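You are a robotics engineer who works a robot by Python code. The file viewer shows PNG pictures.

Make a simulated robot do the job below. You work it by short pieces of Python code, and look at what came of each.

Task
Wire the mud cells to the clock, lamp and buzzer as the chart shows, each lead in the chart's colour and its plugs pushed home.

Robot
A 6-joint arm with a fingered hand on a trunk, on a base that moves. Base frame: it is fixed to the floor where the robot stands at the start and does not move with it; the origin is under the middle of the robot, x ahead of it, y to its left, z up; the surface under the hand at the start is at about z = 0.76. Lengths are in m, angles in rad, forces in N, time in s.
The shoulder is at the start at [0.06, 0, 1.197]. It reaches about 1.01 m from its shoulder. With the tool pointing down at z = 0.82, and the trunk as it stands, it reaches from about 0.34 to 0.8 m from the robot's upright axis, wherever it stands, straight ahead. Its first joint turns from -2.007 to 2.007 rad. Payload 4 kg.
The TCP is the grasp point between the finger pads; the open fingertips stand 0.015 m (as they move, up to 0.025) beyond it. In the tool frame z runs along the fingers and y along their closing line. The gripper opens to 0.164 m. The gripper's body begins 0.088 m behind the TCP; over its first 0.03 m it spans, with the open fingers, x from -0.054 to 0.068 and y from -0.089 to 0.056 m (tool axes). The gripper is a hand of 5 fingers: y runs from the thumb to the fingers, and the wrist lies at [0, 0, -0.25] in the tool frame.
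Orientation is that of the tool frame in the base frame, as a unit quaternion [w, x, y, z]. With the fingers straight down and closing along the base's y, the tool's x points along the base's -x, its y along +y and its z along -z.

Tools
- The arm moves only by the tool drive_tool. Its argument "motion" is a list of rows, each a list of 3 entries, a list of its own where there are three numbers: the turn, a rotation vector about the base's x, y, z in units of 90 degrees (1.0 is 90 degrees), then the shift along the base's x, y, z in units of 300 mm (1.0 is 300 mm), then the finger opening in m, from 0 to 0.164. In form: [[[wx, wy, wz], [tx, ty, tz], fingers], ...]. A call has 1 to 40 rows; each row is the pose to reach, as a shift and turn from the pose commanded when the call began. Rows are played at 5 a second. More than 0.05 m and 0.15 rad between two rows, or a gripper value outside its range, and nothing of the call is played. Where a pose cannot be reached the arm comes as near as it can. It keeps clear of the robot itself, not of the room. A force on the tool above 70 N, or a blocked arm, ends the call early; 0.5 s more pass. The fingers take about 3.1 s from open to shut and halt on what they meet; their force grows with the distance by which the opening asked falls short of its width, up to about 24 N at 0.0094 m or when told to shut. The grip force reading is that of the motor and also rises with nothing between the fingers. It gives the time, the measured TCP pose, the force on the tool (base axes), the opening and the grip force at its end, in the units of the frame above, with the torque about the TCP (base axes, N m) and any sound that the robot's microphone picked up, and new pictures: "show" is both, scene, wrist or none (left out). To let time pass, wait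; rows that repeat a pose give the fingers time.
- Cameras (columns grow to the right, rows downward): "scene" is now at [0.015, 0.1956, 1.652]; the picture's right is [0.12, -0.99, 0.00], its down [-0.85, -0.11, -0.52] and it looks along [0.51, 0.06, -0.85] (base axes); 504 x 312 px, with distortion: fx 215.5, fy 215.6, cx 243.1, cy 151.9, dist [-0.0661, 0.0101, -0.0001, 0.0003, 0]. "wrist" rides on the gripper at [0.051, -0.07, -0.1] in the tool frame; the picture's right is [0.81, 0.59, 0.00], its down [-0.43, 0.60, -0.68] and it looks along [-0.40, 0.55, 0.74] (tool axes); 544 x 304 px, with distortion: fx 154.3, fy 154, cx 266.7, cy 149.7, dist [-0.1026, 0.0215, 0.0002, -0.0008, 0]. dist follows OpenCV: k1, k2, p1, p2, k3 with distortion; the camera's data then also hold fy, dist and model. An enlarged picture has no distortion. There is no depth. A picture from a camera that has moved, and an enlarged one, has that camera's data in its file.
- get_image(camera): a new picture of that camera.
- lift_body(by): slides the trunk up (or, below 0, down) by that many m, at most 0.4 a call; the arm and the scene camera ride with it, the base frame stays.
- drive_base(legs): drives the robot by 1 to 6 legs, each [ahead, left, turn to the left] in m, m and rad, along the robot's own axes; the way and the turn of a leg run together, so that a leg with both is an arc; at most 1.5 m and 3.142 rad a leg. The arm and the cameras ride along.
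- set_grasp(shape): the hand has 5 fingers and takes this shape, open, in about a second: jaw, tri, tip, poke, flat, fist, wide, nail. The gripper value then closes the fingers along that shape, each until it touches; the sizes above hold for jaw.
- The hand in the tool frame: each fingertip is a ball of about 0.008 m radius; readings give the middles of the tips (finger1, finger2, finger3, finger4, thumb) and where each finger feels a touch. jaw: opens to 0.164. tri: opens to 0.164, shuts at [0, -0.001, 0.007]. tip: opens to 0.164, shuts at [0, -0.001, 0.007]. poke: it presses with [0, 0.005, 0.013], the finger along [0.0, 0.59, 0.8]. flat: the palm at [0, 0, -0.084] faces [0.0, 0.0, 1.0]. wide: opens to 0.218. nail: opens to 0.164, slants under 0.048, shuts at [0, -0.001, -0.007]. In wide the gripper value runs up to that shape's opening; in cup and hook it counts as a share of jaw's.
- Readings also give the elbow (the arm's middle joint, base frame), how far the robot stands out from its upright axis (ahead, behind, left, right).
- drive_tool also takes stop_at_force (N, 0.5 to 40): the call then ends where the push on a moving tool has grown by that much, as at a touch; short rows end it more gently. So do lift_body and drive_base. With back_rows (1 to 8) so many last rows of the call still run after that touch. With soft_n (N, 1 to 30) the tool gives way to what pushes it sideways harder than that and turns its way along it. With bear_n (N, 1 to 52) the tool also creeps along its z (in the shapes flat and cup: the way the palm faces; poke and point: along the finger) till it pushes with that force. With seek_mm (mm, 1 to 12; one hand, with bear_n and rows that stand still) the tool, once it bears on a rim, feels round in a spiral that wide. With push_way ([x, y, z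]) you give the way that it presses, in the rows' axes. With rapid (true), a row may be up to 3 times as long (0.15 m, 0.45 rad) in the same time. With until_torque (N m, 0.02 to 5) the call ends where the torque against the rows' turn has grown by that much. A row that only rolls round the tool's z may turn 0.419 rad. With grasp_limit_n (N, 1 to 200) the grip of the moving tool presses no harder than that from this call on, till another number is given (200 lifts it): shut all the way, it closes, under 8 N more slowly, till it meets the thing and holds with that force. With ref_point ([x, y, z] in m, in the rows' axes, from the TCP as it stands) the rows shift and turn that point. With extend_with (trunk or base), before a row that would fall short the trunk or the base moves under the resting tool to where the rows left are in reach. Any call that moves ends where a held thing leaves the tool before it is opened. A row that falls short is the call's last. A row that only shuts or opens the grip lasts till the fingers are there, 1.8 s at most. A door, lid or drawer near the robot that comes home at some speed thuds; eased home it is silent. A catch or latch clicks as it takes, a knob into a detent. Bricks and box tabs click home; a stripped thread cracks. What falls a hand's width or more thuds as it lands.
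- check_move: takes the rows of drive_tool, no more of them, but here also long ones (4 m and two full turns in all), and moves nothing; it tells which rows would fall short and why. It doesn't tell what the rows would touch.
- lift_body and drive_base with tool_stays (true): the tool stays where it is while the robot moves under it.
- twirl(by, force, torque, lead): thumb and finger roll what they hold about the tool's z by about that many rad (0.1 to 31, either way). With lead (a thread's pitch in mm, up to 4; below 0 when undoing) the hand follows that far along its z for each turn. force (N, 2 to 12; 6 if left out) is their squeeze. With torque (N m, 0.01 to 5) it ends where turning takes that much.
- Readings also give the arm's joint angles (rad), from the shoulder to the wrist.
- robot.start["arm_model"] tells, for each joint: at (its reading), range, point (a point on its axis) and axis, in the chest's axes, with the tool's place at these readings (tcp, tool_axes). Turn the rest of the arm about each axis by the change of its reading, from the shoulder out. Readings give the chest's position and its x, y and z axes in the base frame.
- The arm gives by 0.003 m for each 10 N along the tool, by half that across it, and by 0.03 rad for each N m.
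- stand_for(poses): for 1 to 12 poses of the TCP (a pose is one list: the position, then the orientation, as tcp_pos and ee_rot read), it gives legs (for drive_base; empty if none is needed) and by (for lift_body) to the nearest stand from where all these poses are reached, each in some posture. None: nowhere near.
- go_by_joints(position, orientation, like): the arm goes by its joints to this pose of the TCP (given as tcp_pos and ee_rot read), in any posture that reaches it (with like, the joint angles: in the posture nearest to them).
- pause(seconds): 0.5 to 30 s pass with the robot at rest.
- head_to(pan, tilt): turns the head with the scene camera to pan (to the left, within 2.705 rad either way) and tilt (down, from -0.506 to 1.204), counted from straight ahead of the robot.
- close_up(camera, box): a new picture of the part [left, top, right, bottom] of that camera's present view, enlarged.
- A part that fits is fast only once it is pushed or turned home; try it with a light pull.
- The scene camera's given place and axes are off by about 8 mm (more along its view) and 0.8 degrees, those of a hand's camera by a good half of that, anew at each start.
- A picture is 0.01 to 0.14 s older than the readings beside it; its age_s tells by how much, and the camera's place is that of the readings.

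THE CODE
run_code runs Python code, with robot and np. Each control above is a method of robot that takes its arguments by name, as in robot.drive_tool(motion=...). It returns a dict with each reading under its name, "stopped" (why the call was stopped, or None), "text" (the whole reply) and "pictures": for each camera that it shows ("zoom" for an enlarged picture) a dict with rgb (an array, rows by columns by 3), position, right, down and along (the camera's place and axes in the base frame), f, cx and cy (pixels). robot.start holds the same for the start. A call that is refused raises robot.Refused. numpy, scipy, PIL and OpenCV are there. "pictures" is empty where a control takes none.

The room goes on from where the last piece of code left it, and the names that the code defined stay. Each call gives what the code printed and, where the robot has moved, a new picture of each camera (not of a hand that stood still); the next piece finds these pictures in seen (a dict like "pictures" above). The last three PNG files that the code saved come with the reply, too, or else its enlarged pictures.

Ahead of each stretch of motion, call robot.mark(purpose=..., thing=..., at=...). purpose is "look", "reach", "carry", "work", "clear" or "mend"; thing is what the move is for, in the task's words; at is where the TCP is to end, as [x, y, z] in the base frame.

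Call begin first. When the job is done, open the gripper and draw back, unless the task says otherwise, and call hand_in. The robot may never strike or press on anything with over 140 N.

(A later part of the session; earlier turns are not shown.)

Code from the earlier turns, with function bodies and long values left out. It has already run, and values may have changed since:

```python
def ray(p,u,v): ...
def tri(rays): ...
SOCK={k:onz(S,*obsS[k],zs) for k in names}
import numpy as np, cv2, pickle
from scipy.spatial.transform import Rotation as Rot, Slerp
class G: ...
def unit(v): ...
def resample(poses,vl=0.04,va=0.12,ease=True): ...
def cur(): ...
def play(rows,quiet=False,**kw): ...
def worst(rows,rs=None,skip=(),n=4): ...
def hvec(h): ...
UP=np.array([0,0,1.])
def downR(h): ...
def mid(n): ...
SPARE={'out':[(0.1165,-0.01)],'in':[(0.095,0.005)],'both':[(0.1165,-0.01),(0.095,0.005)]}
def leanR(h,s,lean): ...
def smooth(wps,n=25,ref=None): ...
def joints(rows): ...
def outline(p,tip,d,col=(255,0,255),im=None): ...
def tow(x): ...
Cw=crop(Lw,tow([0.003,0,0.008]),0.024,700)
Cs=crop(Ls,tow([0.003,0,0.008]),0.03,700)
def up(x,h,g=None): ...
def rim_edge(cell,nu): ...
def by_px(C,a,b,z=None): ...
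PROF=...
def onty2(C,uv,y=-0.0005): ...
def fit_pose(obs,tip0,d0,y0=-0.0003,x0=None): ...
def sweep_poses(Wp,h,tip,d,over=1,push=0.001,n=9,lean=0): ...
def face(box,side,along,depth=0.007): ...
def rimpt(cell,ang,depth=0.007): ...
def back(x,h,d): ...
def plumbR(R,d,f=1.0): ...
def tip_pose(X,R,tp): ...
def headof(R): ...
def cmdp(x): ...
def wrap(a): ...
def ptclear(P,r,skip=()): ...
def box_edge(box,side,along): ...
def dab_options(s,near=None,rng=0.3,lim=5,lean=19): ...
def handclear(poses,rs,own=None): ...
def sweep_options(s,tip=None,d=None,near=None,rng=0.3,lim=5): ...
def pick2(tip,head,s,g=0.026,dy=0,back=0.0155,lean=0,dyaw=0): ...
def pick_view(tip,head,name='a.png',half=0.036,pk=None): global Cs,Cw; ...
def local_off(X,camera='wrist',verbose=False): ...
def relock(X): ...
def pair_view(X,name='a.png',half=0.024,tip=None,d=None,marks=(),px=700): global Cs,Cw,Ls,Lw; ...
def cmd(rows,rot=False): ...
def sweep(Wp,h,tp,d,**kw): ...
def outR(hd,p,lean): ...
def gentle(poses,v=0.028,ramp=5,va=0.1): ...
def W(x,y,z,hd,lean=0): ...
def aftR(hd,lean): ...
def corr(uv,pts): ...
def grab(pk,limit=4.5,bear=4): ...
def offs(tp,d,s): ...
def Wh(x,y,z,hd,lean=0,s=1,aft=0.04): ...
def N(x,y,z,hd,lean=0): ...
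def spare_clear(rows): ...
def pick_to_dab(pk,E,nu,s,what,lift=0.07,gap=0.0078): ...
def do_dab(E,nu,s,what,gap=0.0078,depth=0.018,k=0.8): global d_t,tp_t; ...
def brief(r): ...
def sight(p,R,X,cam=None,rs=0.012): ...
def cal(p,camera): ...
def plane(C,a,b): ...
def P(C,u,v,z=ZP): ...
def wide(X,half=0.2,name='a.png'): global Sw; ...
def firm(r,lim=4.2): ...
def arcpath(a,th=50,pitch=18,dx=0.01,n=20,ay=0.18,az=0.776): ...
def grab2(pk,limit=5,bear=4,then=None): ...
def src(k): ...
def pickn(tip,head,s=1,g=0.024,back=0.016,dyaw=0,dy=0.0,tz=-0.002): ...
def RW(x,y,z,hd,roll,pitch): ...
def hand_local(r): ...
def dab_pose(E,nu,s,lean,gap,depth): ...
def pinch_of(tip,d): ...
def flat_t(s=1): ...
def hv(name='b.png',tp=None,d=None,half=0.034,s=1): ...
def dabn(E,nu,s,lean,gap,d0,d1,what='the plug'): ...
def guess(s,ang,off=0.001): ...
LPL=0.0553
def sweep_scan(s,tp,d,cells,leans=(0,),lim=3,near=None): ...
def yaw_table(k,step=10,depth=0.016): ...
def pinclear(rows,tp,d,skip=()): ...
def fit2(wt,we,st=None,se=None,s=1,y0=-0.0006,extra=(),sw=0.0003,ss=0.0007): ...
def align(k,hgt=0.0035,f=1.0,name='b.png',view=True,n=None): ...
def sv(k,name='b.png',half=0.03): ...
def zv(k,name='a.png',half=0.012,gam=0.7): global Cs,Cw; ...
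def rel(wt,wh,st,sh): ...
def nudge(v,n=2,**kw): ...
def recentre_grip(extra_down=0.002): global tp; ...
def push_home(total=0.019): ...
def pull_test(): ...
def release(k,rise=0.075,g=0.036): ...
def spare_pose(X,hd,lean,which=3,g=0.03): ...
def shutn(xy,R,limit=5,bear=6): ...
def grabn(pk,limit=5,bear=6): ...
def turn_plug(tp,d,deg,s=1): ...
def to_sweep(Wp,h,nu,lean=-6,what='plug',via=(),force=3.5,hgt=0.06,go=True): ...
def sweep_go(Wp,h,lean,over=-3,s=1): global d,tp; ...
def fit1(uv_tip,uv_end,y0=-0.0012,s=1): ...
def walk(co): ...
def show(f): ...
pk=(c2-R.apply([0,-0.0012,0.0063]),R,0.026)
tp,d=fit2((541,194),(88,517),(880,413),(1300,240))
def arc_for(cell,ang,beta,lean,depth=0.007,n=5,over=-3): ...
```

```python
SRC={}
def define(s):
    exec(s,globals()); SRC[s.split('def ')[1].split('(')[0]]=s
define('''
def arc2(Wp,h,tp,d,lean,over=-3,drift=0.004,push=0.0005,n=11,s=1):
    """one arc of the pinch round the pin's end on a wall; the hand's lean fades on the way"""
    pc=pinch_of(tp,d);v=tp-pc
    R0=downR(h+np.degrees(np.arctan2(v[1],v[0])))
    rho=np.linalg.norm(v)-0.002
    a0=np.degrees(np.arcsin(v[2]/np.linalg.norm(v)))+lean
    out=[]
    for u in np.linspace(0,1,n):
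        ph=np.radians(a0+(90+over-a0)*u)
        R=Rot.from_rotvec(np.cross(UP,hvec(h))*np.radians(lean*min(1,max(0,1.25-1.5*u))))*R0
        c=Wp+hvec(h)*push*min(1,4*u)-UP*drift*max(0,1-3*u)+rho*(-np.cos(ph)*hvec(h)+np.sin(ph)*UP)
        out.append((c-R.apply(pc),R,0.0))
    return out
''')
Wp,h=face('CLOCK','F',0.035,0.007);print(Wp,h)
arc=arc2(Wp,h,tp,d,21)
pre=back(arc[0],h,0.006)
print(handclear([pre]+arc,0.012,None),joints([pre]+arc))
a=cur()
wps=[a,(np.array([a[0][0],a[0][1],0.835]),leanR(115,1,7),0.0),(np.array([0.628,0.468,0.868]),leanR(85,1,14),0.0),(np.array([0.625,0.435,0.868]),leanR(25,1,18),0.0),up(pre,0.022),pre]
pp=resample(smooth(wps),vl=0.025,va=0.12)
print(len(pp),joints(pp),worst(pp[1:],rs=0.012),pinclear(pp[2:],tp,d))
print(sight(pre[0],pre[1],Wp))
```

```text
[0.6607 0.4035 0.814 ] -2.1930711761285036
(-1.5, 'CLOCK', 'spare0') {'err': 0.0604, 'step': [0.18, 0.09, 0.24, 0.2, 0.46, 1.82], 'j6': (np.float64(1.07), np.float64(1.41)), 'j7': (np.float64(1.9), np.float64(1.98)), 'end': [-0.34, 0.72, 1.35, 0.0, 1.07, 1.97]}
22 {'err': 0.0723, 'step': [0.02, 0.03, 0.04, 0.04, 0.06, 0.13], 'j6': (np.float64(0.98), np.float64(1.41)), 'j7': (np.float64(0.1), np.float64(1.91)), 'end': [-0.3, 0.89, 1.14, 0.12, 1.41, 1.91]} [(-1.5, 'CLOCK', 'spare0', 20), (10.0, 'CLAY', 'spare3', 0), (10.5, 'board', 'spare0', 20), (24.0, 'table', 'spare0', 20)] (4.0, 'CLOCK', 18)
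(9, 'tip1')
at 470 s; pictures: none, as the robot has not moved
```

```python
for al in (0.036,0.04):
  for beta in (0,5,10):
    for lean in (14,16,18):
        Wp,h=face('CLOCK','F',al,0.007);h+=beta
        arc=arc2(Wp,h,tp,d,lean);pre=back(arc[0],h,0.006)
        j=joints([pre]+arc)
        print(al,beta,lean,handclear([pre]+arc,0.012,None),j['err'],j['j6'][1])
```

```text
0.036 0 14 (0.6, 'CLOCK', 'spare0') 0.0 1.34
0.036 0 16 (0.5, 'CLOCK', 'spare0') 0.0 1.39
0.036 0 18 (0.5, 'CLOCK', 'spare0') 0.0178 1.41
0.036 5 14 (1.3, 'CLOCK', 'fin1') 0.0 1.35
0.036 5 16 (1.2, 'CLOCK', 'fin1') 0.0 1.4
0.036 5 18 (1.1, 'CLOCK', 'fin1') 0.024 1.41
0.036 10 14 (0.2, 'CLOCK', 'tip1') 0.0 1.36
0.036 10 16 (0.0, 'CLOCK', 'tip1') 0.0 1.41
0.036 10 18 (-0.2, 'CLOCK', 'tip1') 0.0288 1.41
0.04 0 14 (2.6, 'CLOCK', 'fin1') 0.0 1.34
0.04 0 16 (2.3, 'CLOCK', 'fin1') 0.0 1.4
0.04 0 18 (2.1, 'CLOCK', 'fin1') 0.0195 1.41
0.04 5 14 (1.3, 'CLOCK', 'fin1') 0.0 1.35
0.04 5 16 (1.2, 'CLOCK', 'fin1') 0.0 1.41
0.04 5 18 (1.1, 'CLOCK', 'fin1') 0.0258 1.41
0.04 10 14 (0.2, 'CLOCK', 'tip1') 0.0 1.36
0.04 10 16 (0.0, 'CLOCK', 'tip1') 0.0009 1.41
0.04 10 18 (-0.2, 'CLOCK', 'tip1') 0.0307 1.41
at 470 s; pictures: none, as the robot has not moved
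```

```python
Wp,h=face('CLOCK','F',0.040,0.0065)
arc=arc2(Wp,h,tp,d,16,drift=0.003);pre=back(arc[0],h,0.005)
a=cur()
wps=[a,(np.array([a[0][0],a[0][1],0.835]),leanR(115,1,7),0.0),(np.array([0.628,0.468,0.868]),leanR(85,1,12),0.0),(np.array([0.625,0.438,0.866]),leanR(22,1,13),0.0),up(pre,0.022),pre]
pp=resample(smooth(wps),vl=0.025,va=0.12)
j=joints(pp);print(len(pp),j,worst(pp[1:],rs=0.012),pinclear(pp[2:],tp,d))
if j['err']<0.002:
    robot.mark(purpose='carry',thing='free plug of the yellow lead: to the clock\'s front face to stand it upright',at=[float(v) for v in pre[0]])
    r=play(pp,grasp_limit_n=4)
    relock(Wp);pair_view(tow(tp-d*0.02),'b.png',half=0.036,tip=tow(tp),d=G.R.apply(d),marks=[Wp+G.ow,Wp+G.ow+UP*0.0065])
```

```text
22 {'err': 0.0011, 'step': [0.02, 0.03, 0.03, 0.03, 0.06, 0.12], 'j6': (np.float64(0.98), np.float64(1.41)), 'j7': (np.float64(0.1), np.float64(1.93)), 'end': [-0.32, 0.88, 1.15, 0.1, 1.38, 1.93]} [(4.5, 'CLOCK', 'spare0', 20), (10.0, 'CLAY', 'spare3', 0), (17.9, 'board', 'spare0', 20), (30.7, 'chart', 'spare0', 20)] (3.0, 'CLOCK', 18)
474.3  tcp [0.6346, 0.4079, 0.8286] F [0.7, 0.1, -0.9] gap 0.0095 4.3 touch [None, [0.0081, 0.0044, 0.0077], [-0.0076, 0.004, 0.0064], None, [-0.0001, -0.0085, 0.008]]  j [-0.32, 0.88, 1.15, 0.1, 1.38, 1.92]
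    off target mm [ 1.8  1.1 -0.2] deg [-0.08  0.34  0.01]
ow [0.2 0.7 0. ] os [-1.1  0.6  0. ]
at 474 s; pictures: scene, wrist, b.png
```

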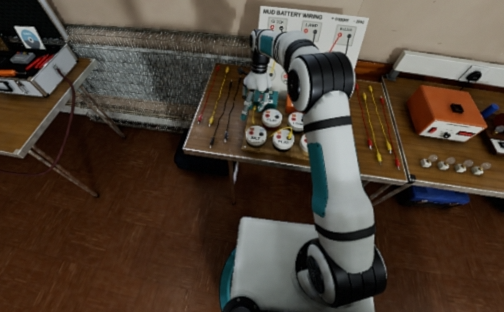

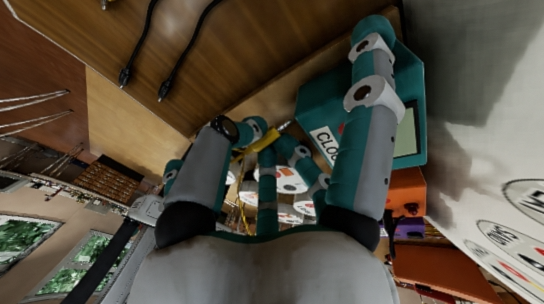

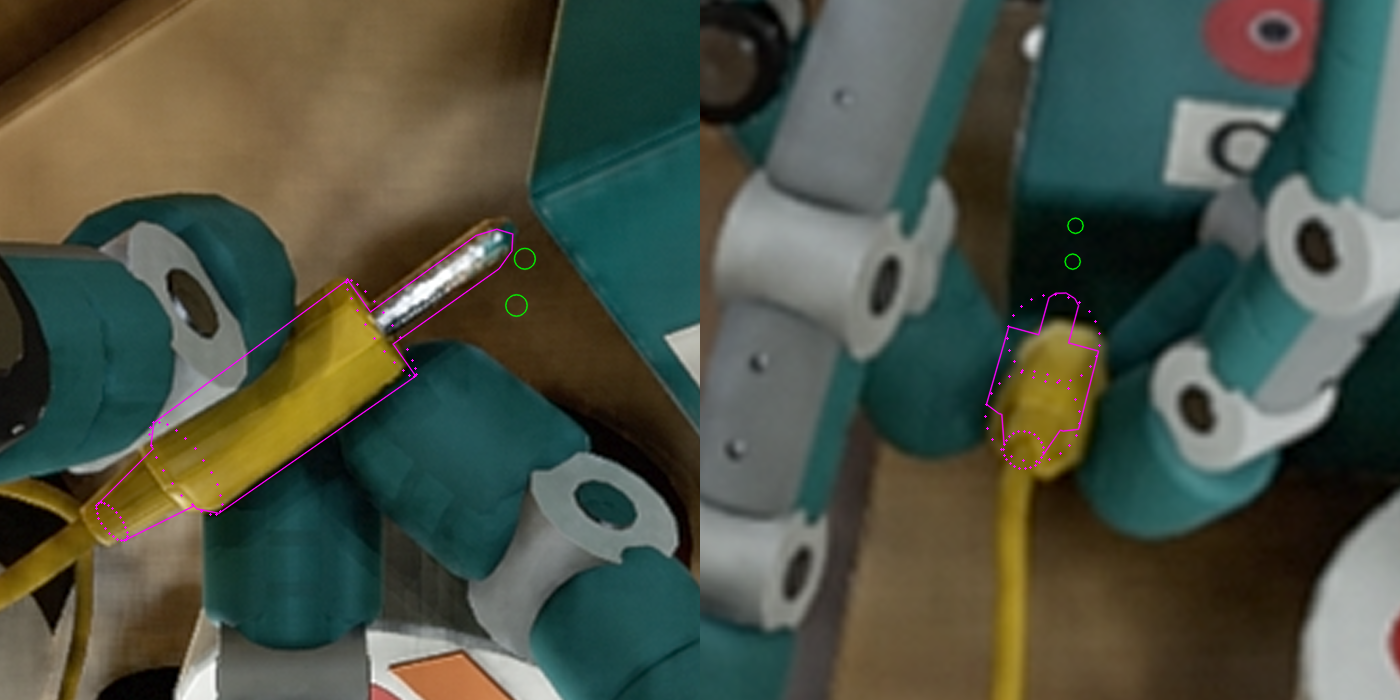

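```python
Xc,e=tri([ray(Cw,530,190),ray(Cs,312,200)]);print(Xc,e, P(Cw,530,190,Xc[2]),P(Cw,700,440,Xc[2]),P(Cs,312,200,Xc[2]),P(Cs,540,222,Xc[2]))
print(Wp+G.ow, tow(tp), SOCK['CLOCK+'])
print(tri([ray(Cw,510,230),ray(Cs,368,305)]))
t2,d2=fit2((510,228),(98,527),None,(1032,460))
pair_view(Xc,'a.png',half=0.045)
```

```text
[0.6677 0.4179 0.8178] [np.float64(7.847047842945865e-05), np.float64(7.847047842954186e-05)] [0.6678 0.4178 0.8178] [0.6652 0.3821 0.8178] [0.6677 0.4179 0.8178] [0.6677 0.388  0.8178]
[0.6611 0.4092 0.8145] [0.6594 0.4097 0.8104] [0.6991 0.386  0.821 ]
(array([0.6586, 0.4092, 0.809 ]), [np.float64(1.9337730490309624e-05), np.float64(1.9337730490296793e-05)])
tip [0.0271 0.0009 0.019 ] down 15.9 side 2.6 pinch [-0.0014 -0.0005  0.0108] to tip 0.0298 offs 4.4 res 0.8
at 474 s; pictures: a.png
```

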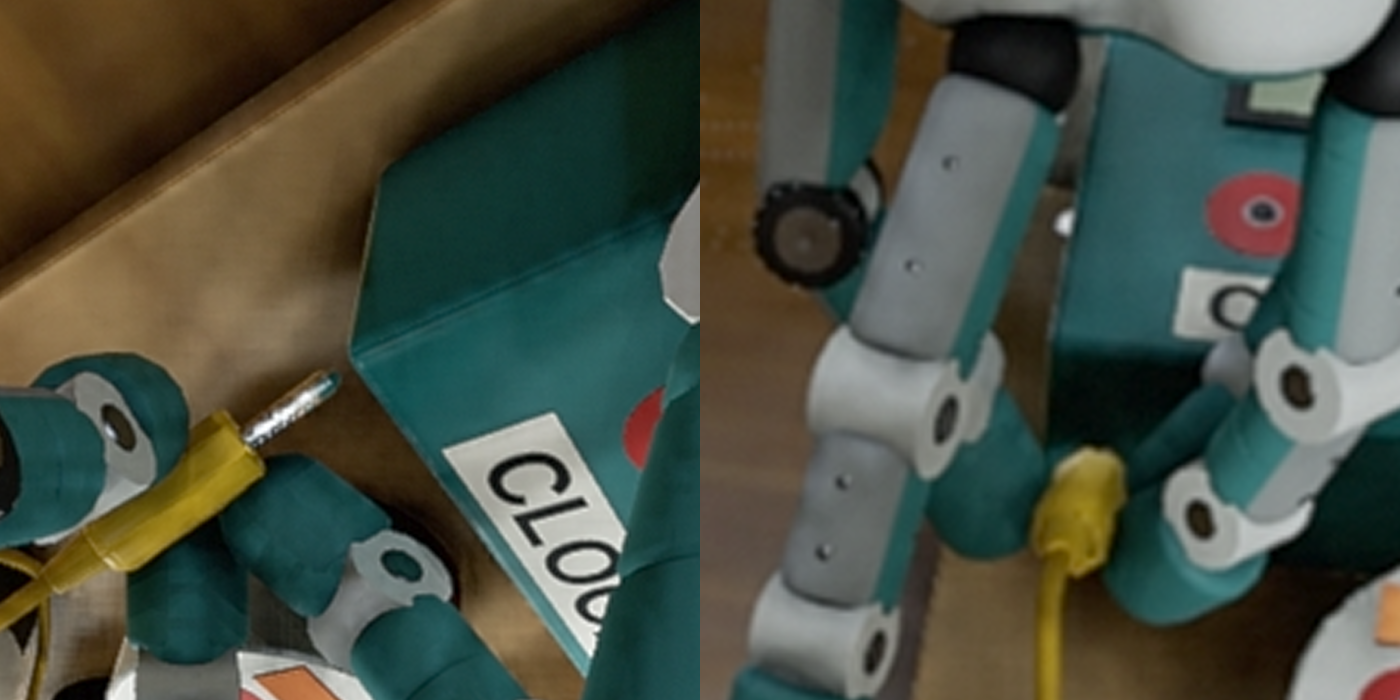

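```python
tp=(tp+t2)/2;d=unit(d+d2)
Wp=np.array([0.6652,0.4085,0.8130]);h=-2.5
arc=arc2(Wp,h,tp,d,15.5,drift=0.003,n=12)
rows=cmd(arc);print(joints(rows),(rows[0][0]-G.cpos).round(4))
robot.mark(purpose='work',thing='stand the yellow plug upright in the fingers against the clock\'s face',at=[float(v) for v in arc[-1][0]])
r=play(rows,stop_at_force=6,grasp_limit_n=3)
print(G.tips[[1,2,4]].tolist())
rho=np.linalg.norm(tp-pinch_of(tp,d))
an=np.radians(84);d=np.array([np.cos(an),0,np.sin(an)]);tp=np.array([-0.002,-0.0008,G.tz])+d*rho
hv('b.png',tp,d,half=0.036)
```

```text
{'err': 0.0, 'step': [0.0, 0.03, 0.04, 0.02, 0.05, 0.03], 'j6': (np.float64(1.08), np.float64(1.4)), 'j7': (np.float64(1.89), np.float64(1.95)), 'end': [-0.34, 0.73, 1.32, 0.0, 1.09, 1.95]} [ 0.0093 -0.0001  0.0021]
477.4  tcp [0.6633, 0.408, 0.8479] F [-0.7, 0.2, -0.2] gap 0.0109 3.4 touch [None, None, [-0.0056, 0.0051, 0.0063], None, [-0.002, -0.0068, 0.006]]  j [-0.34, 0.73, 1.33, 0.0, 1.09, 1.95]
    off target mm [ 0.3  2.1 -1.1] deg [ 0.    0.23 -0.03]
[[0.0073, 0.009, 0.0051], [-0.0076, 0.0097, 0.0072], [-0.0002, -0.0114, 0.0068]]
at 477 s; pictures: scene, wrist, b.png
```

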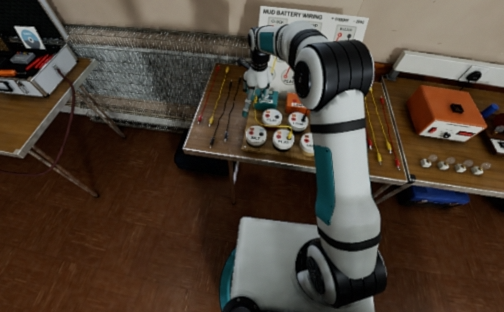

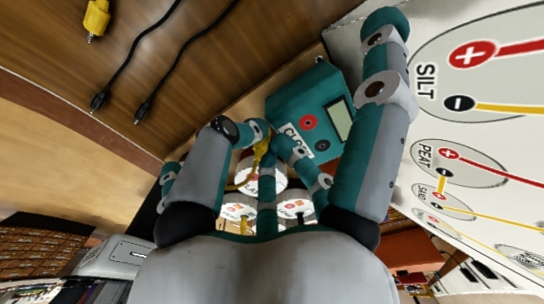

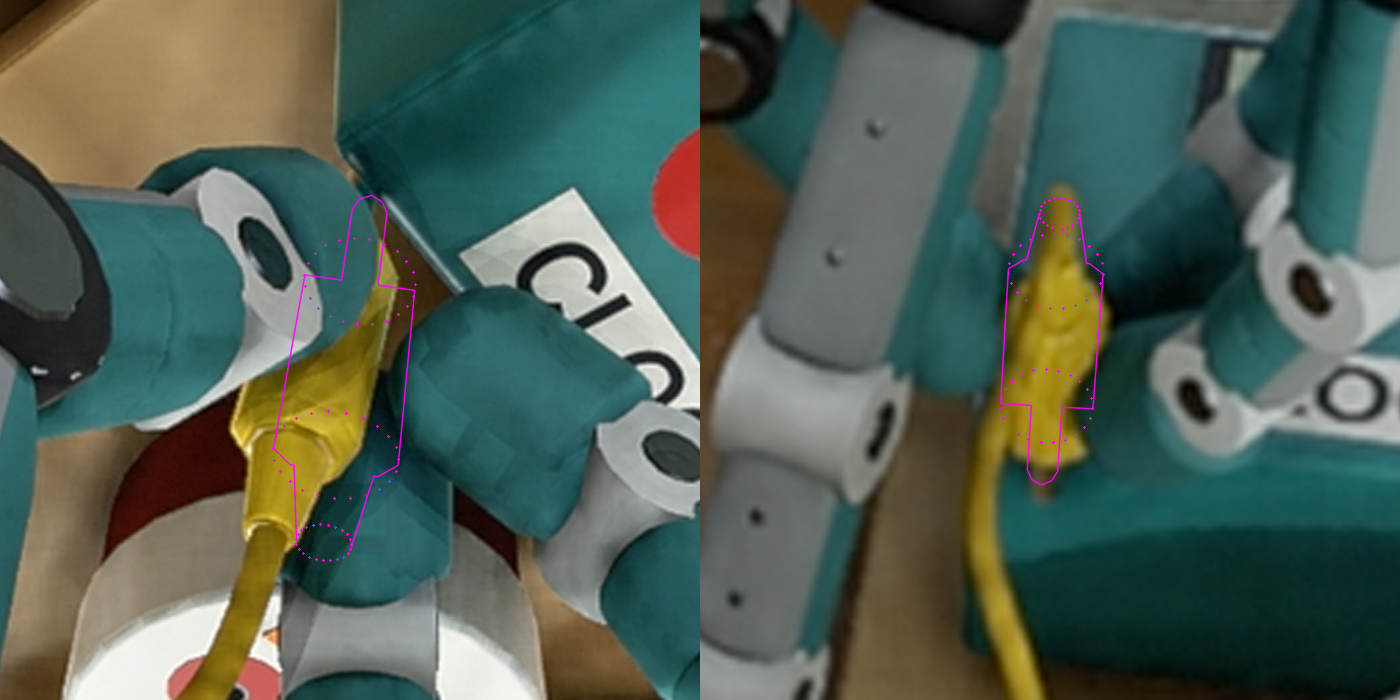

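```python
tp=np.array([0.002,-0.0008,0.034]);d=unit(np.array([0.2,0,1.]))
tp,d=fit2(None,(268,531),(1044,500),None,extra=[('w',0.0445,(291,441)),('s',0.0165,(1047,432))])
print(tow(tp))
hv('b.png',tp,d,half=0.03)
wide((0.56,0.32,0.83),0.2,'a.png')
```

```text
tip [ 0.0037 -0.0004  0.0408] down 74.8 side 1.3 pinch [-0.0055 -0.0012  0.0072] to tip 0.0348 offs 5.3 res 0.8
[0.6668 0.4083 0.8071]
at 477 s; pictures: b.png, a.png
```

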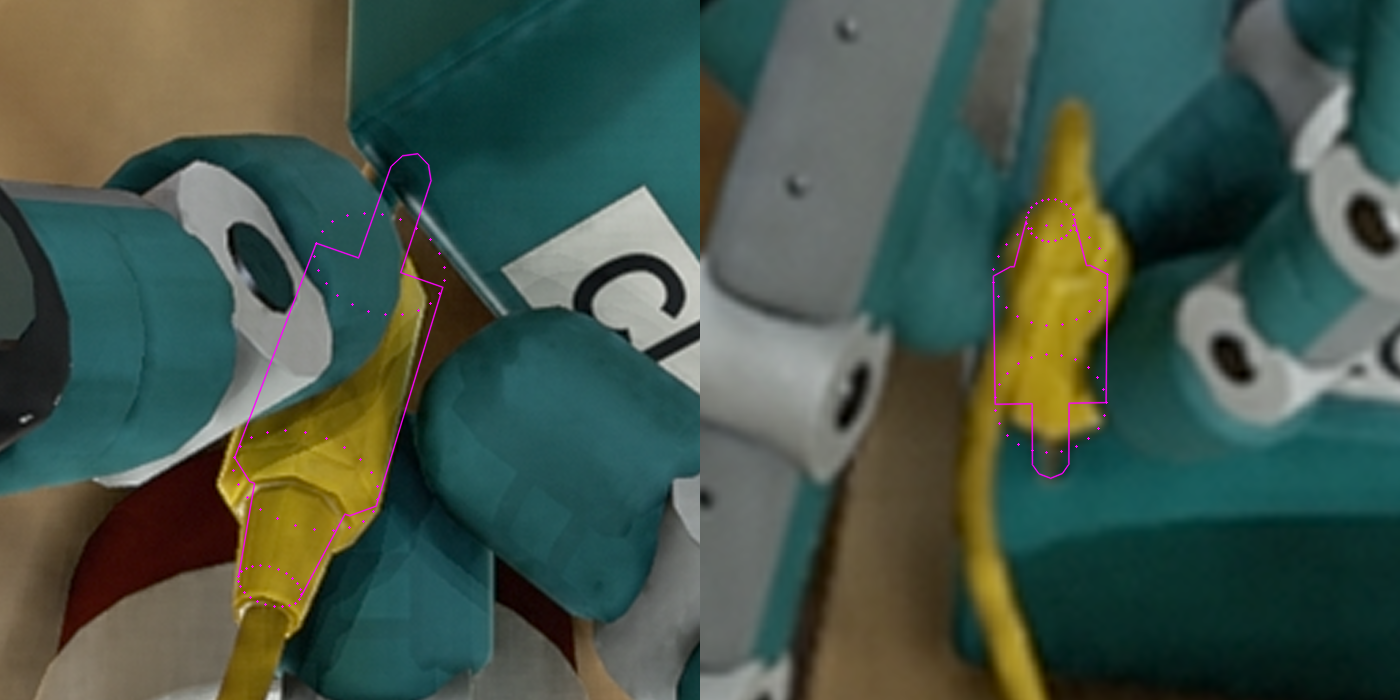

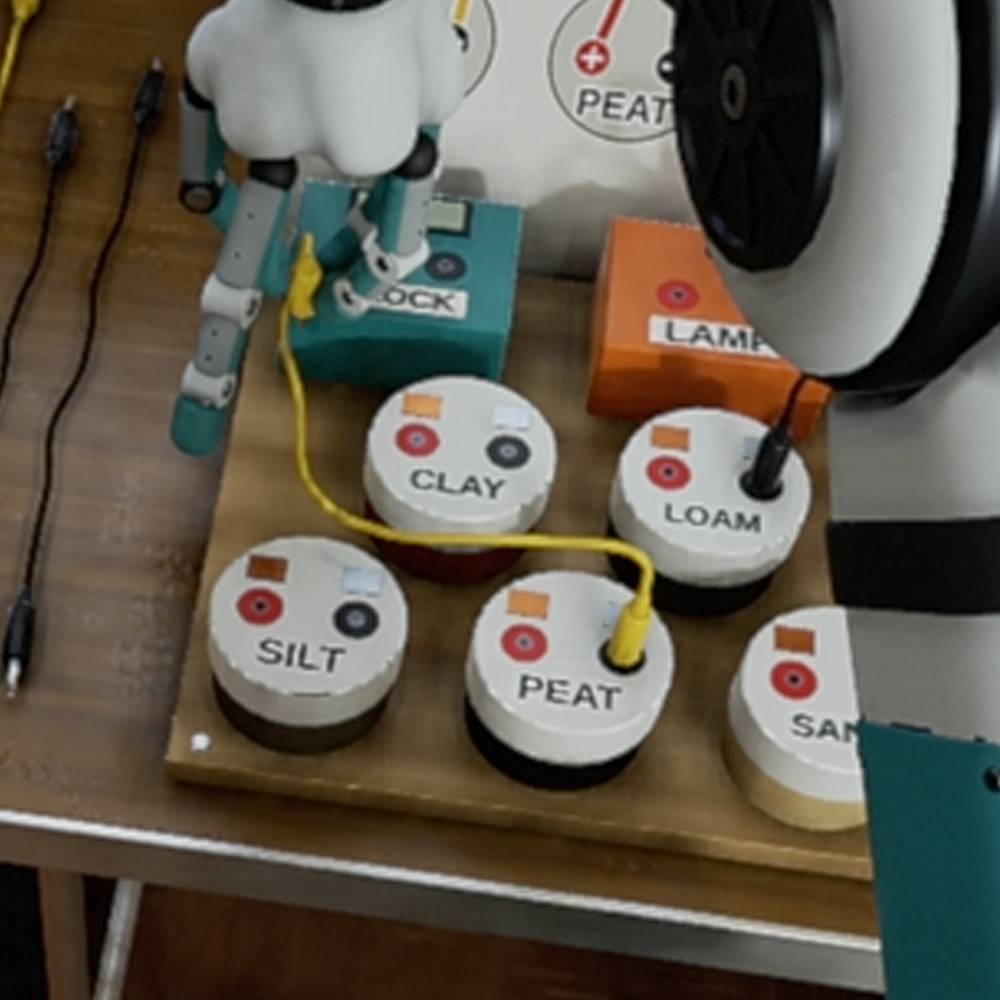

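```python
define('''
def fit3(obs,through=None,sth=0.0008,s=1,verbose=True):
    """obs: (cam 'w'/'s', distance from the pin's tip, shown pixel, sigma mm). through: a tool point on the axis"""
    d0=d.copy();O=[]
    for c,k_,uv,sg in obs:
        o,r_=ray(Cw,*uv) if c=='w' else ray(Cs,uv[0]-700,uv[1])
        O.append((totool(o),G.R.inv().apply(r_),k_,sg*1e-3))
    def f(x):
        a=x[:3];dd=unit(d0+x[3:]);res=[]
        for o,r_,k_,sg in O: res+=list(np.cross(a-dd*k_-o,r_)/sg)
        if through is not None: res+=list(np.cross(np.asarray(through)-a,dd)/sth)
        res+=list(x[3:]/0.5)
        return np.array(res)
    so=least_squares(f,np.r_[tp,0,0,0],x_scale=[1e-3]*3+[0.03]*3)
    a=so.x[:3];dd=unit(d0+so.x[3:]);q=pinch_of(a,dd)
    if verbose: print('tip',a.round(4),'down',np.degrees(np.arctan2(dd[2],s*dd[0])).round(1),'side',np.degrees(np.arcsin(dd[1])).round(1),'pinch',q.round(4),'to tip',np.linalg.norm(a-q).round(4),'offs',offs(a,dd,s),'res',np.linalg.norm(so.fun[:-3].reshape(-1,3),axis=1).round(1))
    return a,dd
''')
tp,d=fit3([('w',LPL,(263,612),0.4),('w',0.0445,(293,507),0.5),('s',0,(1051,478),0.8)],through=(-0.0038,-0.0008,0.006))
print(tow(tp))
hv('b.png',tp,d,half=0.03)
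show(outline)
```

```text
tip [0.0025 0.     0.0392] down 77.5 side 3.2 pinch [-0.0047 -0.0018  0.0068] to tip 0.0332 offs 4.5 res [0.1 0.8 0.5 1.8]
[0.6656 0.4079 0.8086]
def outline (p, tip, d, col=(255, 0, 255), im=None) : if_not_none im>L46; >L48; L46: L48: im=im; side=unit(np.cross(d,((tip-(d*0.03))-p['position']))); oth=np.cross(d,side); L180: for (1, -1); sg=it; L252: for []; U=it; s=U0; r=U1; append ((tip-(d*s))+((sg*side)*r)); >L252; L296: r=PROF; s=np.array; uv=p['rgb'].copy()(~,proj(p)); cv2.polylines(im,[np.round((uv*16)).astype(np.int32)],False,col,1,cv2.LINE_AA,4); >L180; L514: L570: for (PROF[4],PROF[5],PROF[8]); U=it; s=U0; r=U1; an=np.linspace(0,(2*np.pi),24); uv=proj(p,((tip-(d*s))+(r*(np.outer(np.cos(an),side)+np.outer(np.sin(an),oth))))); L870: for uv; q=it; cv2.circle(im,tuple(np.round(q).astype(int)),1,col,-1); >L870; L1024: >L570; L1032: return im; r=?; s=?
at 477 s; pictures: b.png
```

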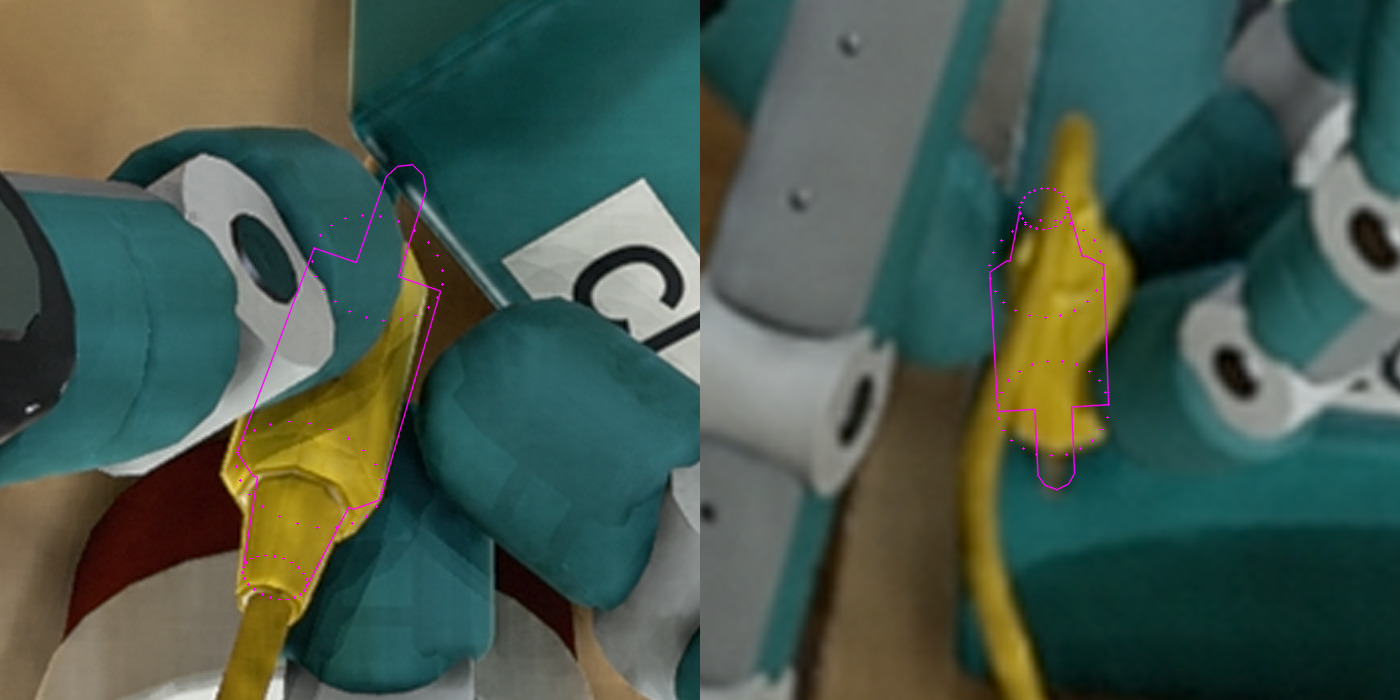

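```python
a=cur()
r=play([(a[0]+hvec(h)*0.002,a[1],0.0),(a[0]+hvec(h)*0.004+UP*0.0006,a[1],0.0),(a[0]+hvec(h)*0.004+UP*0.0006,a[1],0.0)],stop_at_force=5)
tp,d=turn_plug(tp,d,6)
k='SAND+'
def hover(k,hd,hgt=0.010,f=0.7):
    R=plumbR(downR(hd),d,f); return (tip_pose(SOCK[k]+G.ow+UP*hgt,R,tp)[0],R,0.0)
for hd in (10,15,20,25,30):
    x=hover(k,hd);print(hd,sight(x[0],x[1],SOCK[k]+UP*0.002),handclear([up(x,-0.026)],0.012,'SAND'))
hv('b.png',tp,d,half=0.03)
```

```text
478.1  tcp [0.666, 0.4059, 0.8495] F [0.0, 0.0, -0.7] gap 0.0109 2.9 touch [None, None, [-0.0053, 0.0056, 0.0062], None, [-0.002, -0.0065, 0.0062]]  j [-0.34, 0.74, 1.31, 0.0, 1.09, 1.94]
    off target mm [-1.   0.2 -0.1] deg [ 0.    0.23 -0.03]
10 (7, 'spare3') (6.8, 'LOAM', 'spare0')
15 (13, 'spare3') (6.8, 'LOAM', 'spare0')
20 (16, 'tip4') (6.8, 'LOAM', 'spare0')
25 (16, 'tip4') (7.6, 'LOAM', 'spare0')
30 (15, 'tip4') (12.1, 'LOAM', 'spare0')
at 478 s; pictures: scene, wrist, b.png
```

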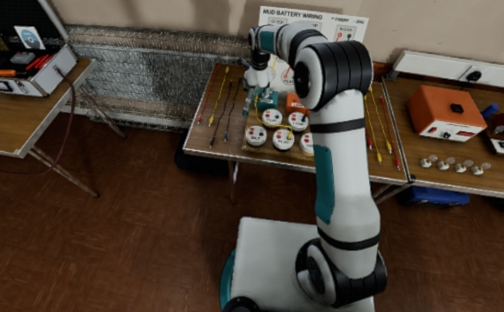

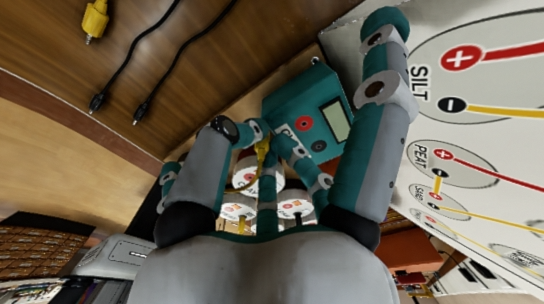

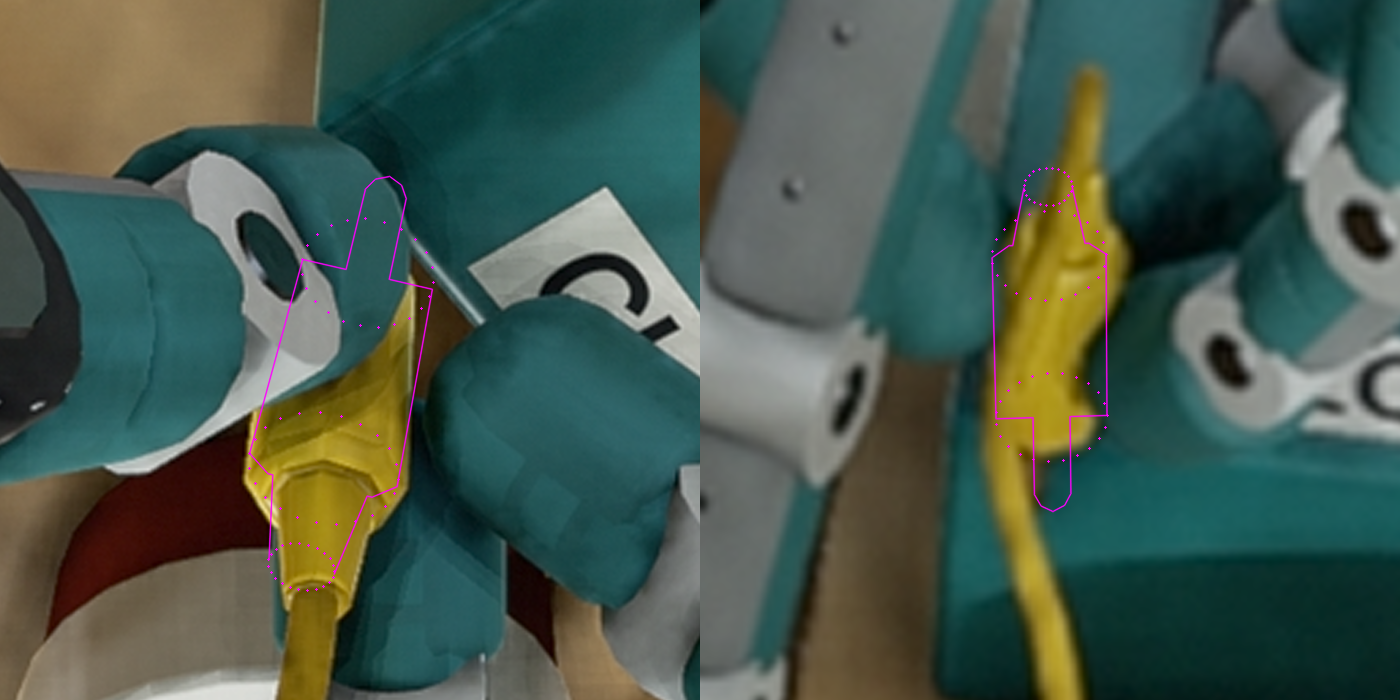

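```python
relock(SOCK['CLOCK+'])
t0,d0=tp.copy(),d.copy()
tp,d=fit3([('w',LPL,(316,600),0.4),('w',0.0445,(325,499),0.5),('w',0.0165,(361,280),0.8),('s',0,(1040,497),1.0),('s',0.0165,(1046,412),1.0),('s',0.0445,(1075,255),1.2),('s',LPL,(1083,190),1.5)],through=(-0.0037,-0.0005,0.006))
print(tow(tp),PROF)
hv('b.png',tp,d,half=0.03)
for hd in (10,20,30):
    x=hover(k,hd);print(hd,sight(x[0],x[1],SOCK[k]+UP*0.002),handclear([up(x,-0.026)],0.012,'SAND'))
```

```text
ow [-1.   1.2  0. ] os [-1.2  0.8  0. ]
tip [-0.     -0.0015  0.0403] down 82.3 side -1.1 pinch [-0.0046 -0.0008  0.0063] to tip 0.0343 offs 4.4 res [0.9 1.  1.6 1.1 0.3 1.1 1.  1.3]
[0.6659 0.4074 0.8092] [(0, 0), (0.001, 0.0013), (0.003, 0.002), (0.016, 0.002), (0.016, 0.006), (0.0422, 0.006), (0.044, 0.0042), (0.044, 0.0038), (0.053, 0.0025)]
10 (4, 'spare3') (4.3, 'LOAM', 'spare0')
20 (15, 'tip4') (4.3, 'LOAM', 'spare0')
30 (13, 'tip4') (11.3, 'LOAM', 'spare0')
at 478 s; pictures: b.png
```

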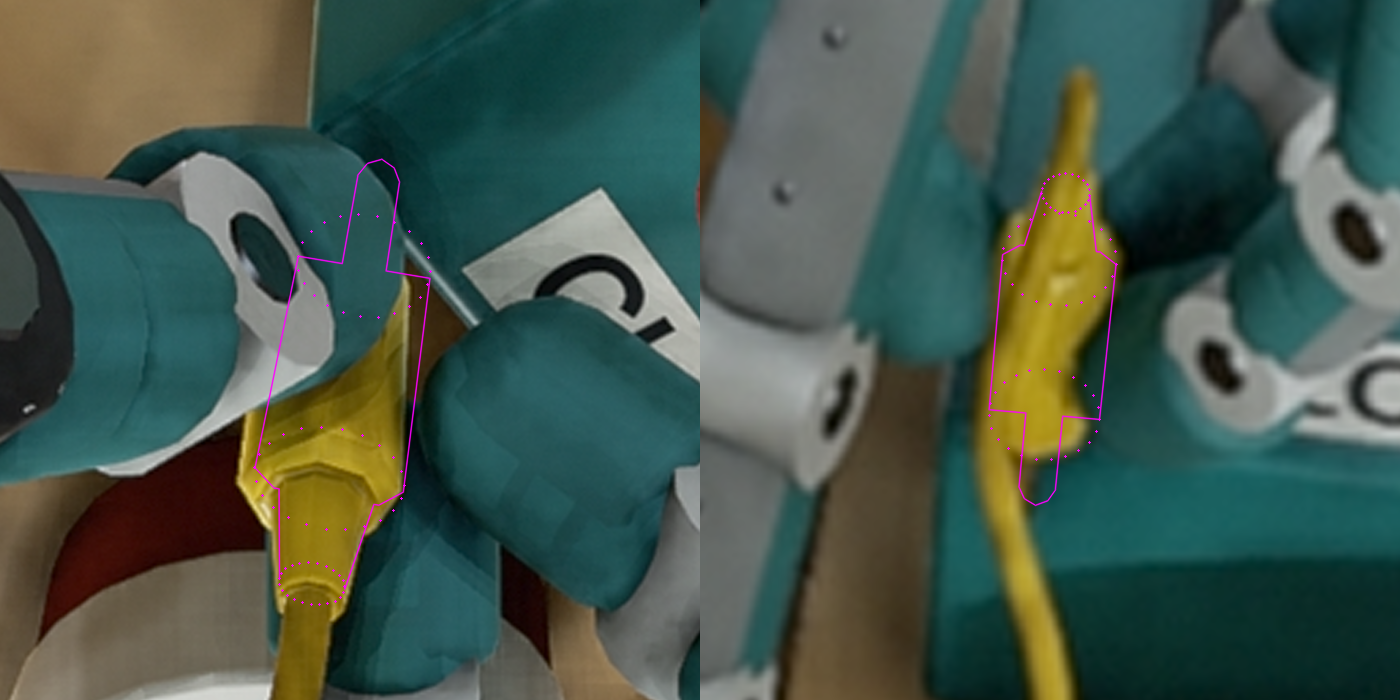

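```python
tp,d=turn_plug(tp,d,2)
x=hover(k,25,0.011,f=0.6)
a=cur()
wps=[a,(a[0]+np.array([-0.006,0,0.014]),a[1],0.0),(np.array([0.63,0.405,0.905]),downR(0),0.0),(np.array([0.50,0.37,0.935]),downR(12),0.0),(np.array([0.455,0.27,0.935]),downR(22),0.0),(np.array([0.475,0.195,0.915]),x[1],0.0),up(x,0.012),x]
pp=resample(smooth(wps),vl=0.025,va=0.1)
j=joints(pp);w=worst(pp[1:],rs=0.012);print(len(pp),j,w,pinclear(pp[3:],tp,d))
if j['err']<0.002 and w[0][0]>2:
    robot.mark(purpose='carry',thing='free plug of the yellow lead to SAND+',at=[float(v) for v in x[0]])
    r=play(pp)
    relock(SOCK[k]);sv(k,'b.png')
```

```text
19 {'err': 0.0, 'step': [0.05, 0.07, 0.09, 0.01, 0.03, 0.08], 'j6': (np.float64(0.92), np.float64(1.13)), 'j7': (np.float64(1.2), np.float64(1.95)), 'end': [-0.05, 0.22, 2.05, -0.04, 0.92, 1.21]} [(27.6, 'plug PEAT-', 'fin4', 17), (35.3, 'LOAM', 'spare0', 17), (36.0, 'SAND', 'tip1', 17), (39.1, 'CLOCK', 'tip1', 0)] (11.0, 'SAND', 15)
482.3  tcp [0.4976, 0.2033, 0.8724] F [-0.8, 0.5, 0.0] gap 0.01 3.0 touch [None, None, [-0.0046, 0.0057, 0.0072], None, [-0.0022, -0.0073, 0.0067]]  j [-0.05, 0.22, 2.05, -0.04, 0.93, 1.22]
    off target mm [ 0.5 -0.8  0. ] deg [-0.28  0.17 -0.04]
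ow [-0.3 -0.7  0. ] os [-1.3  1.1  0. ]
tip - socket [-0.3  1.  11. ] dir [ 0.03   0.019 -0.999]
at 482 s; pictures: scene, wrist, b.png
```

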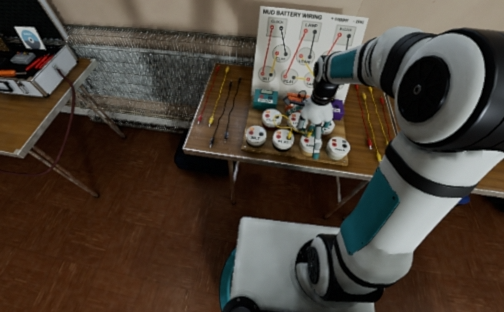

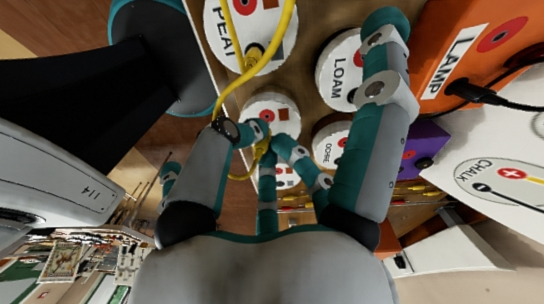

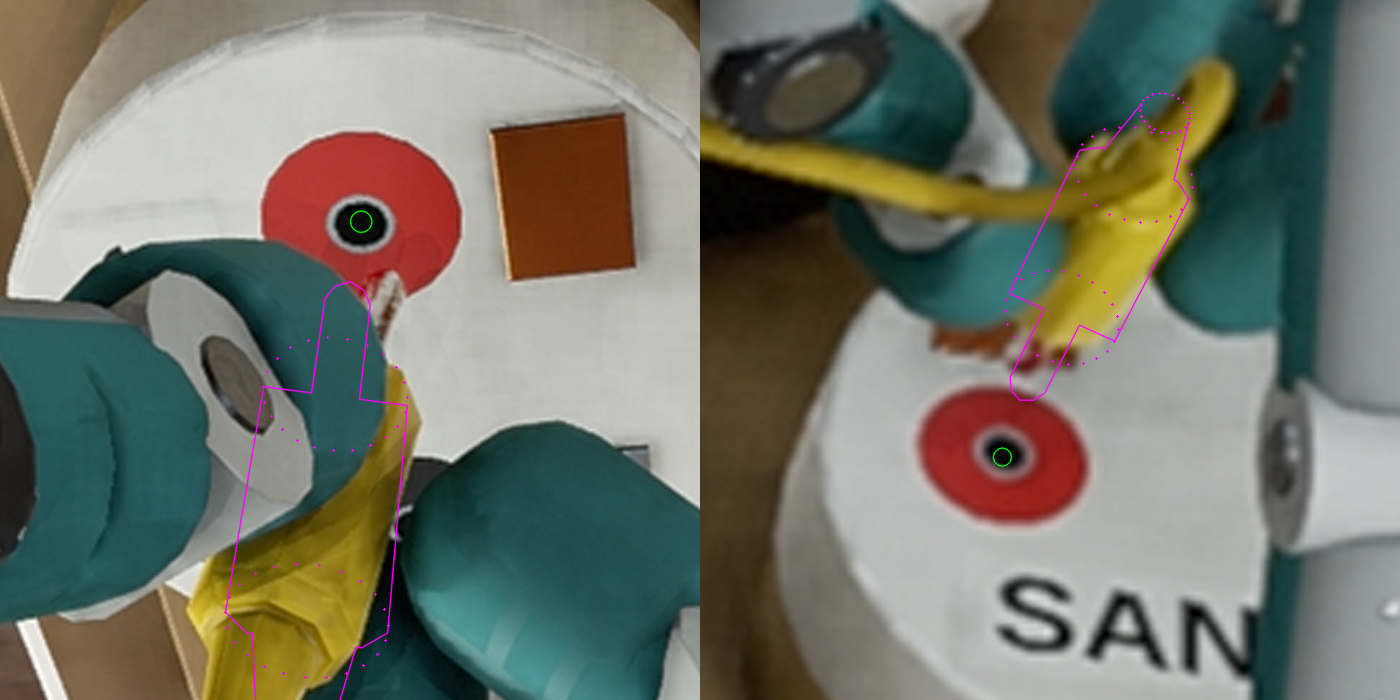

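```python
pair_view(tow(tp-d*0.022),'b.png',half=0.03,marks=[SOCK[k]+G.ow])
```

```text
at 482 s; pictures: b.png
```

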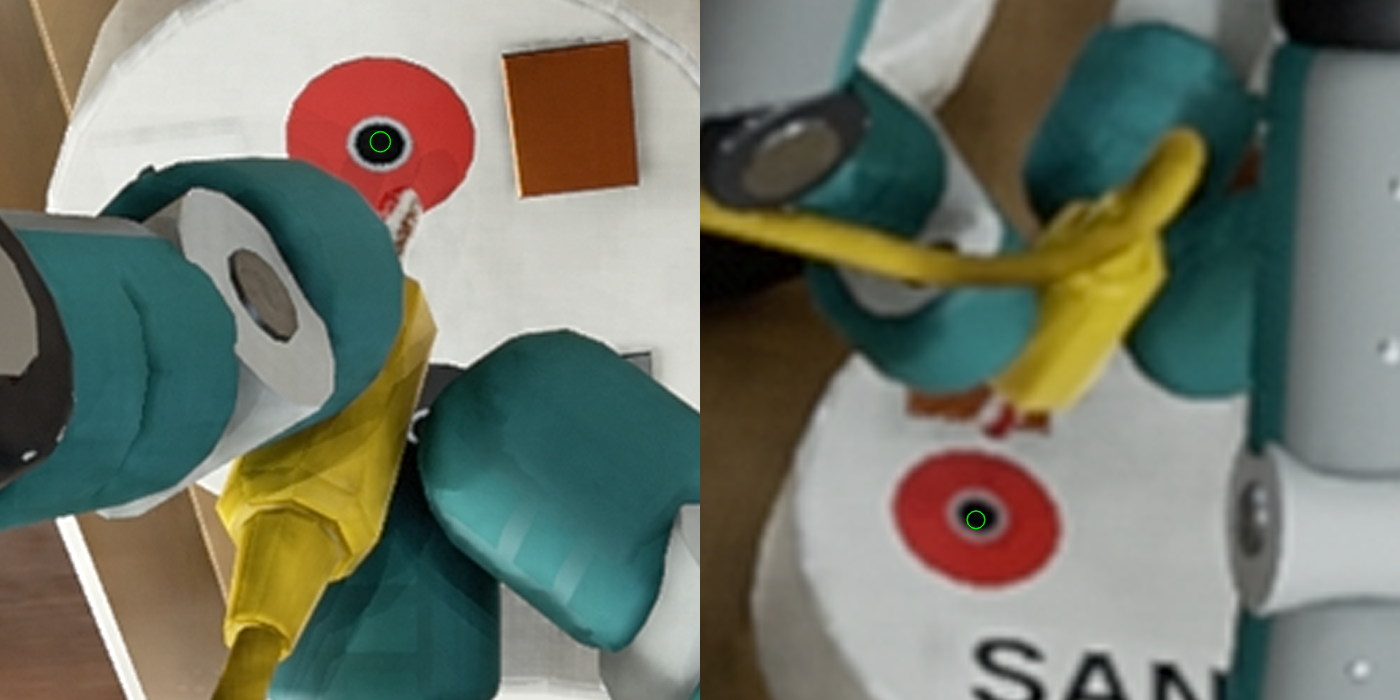

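```python
tp,d=fit3([('w',0.002,(404,206),0.3),('w',LPL,(258,640),0.4),('w',0.0445,(293,545),0.6),('s',0.002,(996,421),0.5),('s',0.0165,(1036,375),0.9),('s',0.0445,(1108,248),1.2)],through=(-0.0034,-0.0008,0.007))
print(tow(tp)-SOCK[k]-G.ow,G.R.apply(d))
for f in (0,0.5,1):
    R=plumbR(G.R,d,f);x=tip_pose(SOCK[k]+G.ow-UP*0.006,R,tp);print(f,handclear([x],0.012,'SAND'),joints([x])['j6'])
hv('b.png',tp,d,half=0.03)
```

```text
tip [0.0023 0.     0.0397] down 77.4 side 2.9 pinch [-0.005  -0.0017  0.0069] to tip 0.0336 offs 4.8 res [0.4 0.7 1.1 0.5 1.3 0.4 2.2]
[0.0036 0.0012 0.0116] [ 0.1679  0.0069 -0.9858]
0 (17.4, 'LOAM', 'spare0') (np.float64(0.88), np.float64(0.88))
0.5 (10.8, 'LOAM', 'spare0') (np.float64(0.98), np.float64(0.98))
1 (4.2, 'LOAM', 'spare0') (np.float64(1.09), np.float64(1.09))
at 482 s; pictures: b.png
```

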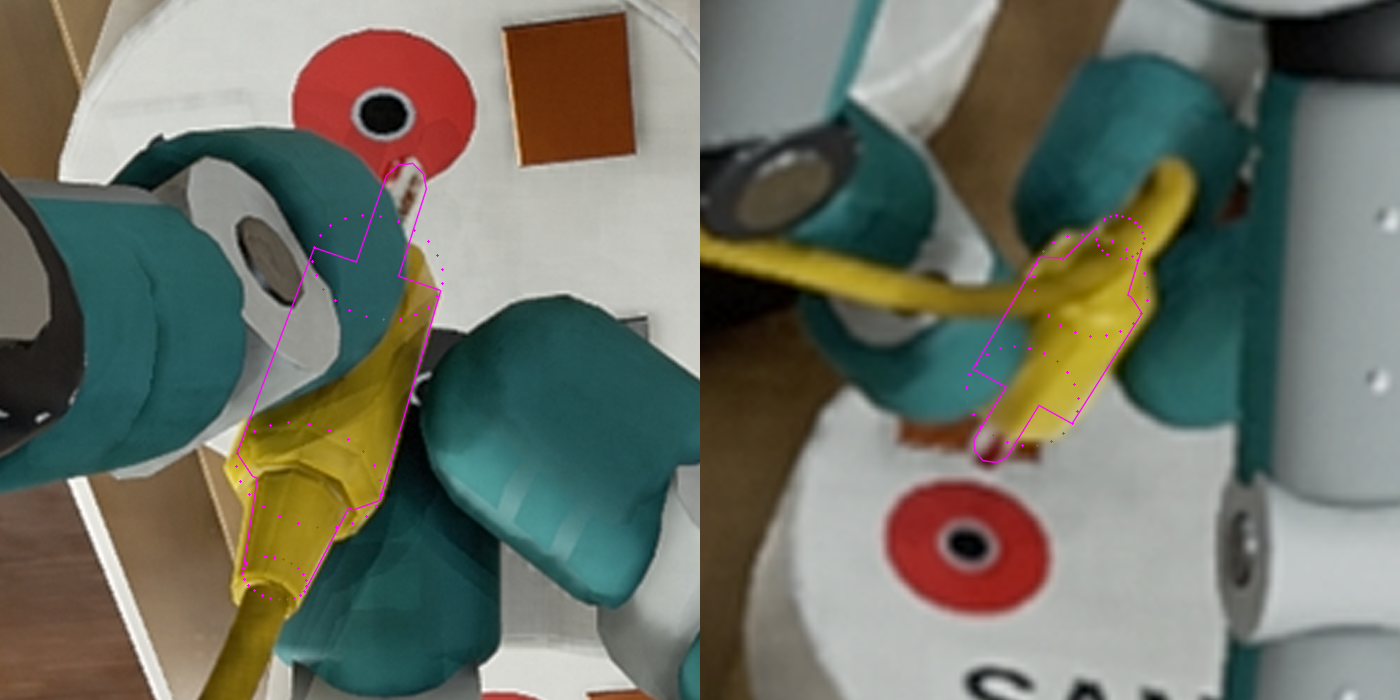

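```python
robot.mark(purpose='work',thing='yellow plug into SAND+',at=[float(v) for v in SOCK[k]+UP*0.025])
r=align(k,hgt=0.003,f=0.5,view=False);relock(SOCK[k]);zv(k,'a.png')
print(tow(tp)-SOCK[k]-G.ow)
```

```text
483.5  tcp [0.4966, 0.2038, 0.8635] F [-0.5, 0.2, 0.9] gap 0.01 3.0 touch [None, None, [-0.0046, 0.0057, 0.0066], None, [-0.0018, -0.0072, 0.006]]  j [-0.05, 0.28, 1.99, -0.04, 1.0, 1.21]
    off target mm [-0.2  0.7 -0.1] deg [-0.19  0.02 -0.2 ]
ow [-1.5  1.1  0. ] os [-1.2  1.1  0. ]
[ 0.0005 -0.0003  0.0029]
at 483 s; pictures: scene, wrist, a.png
```

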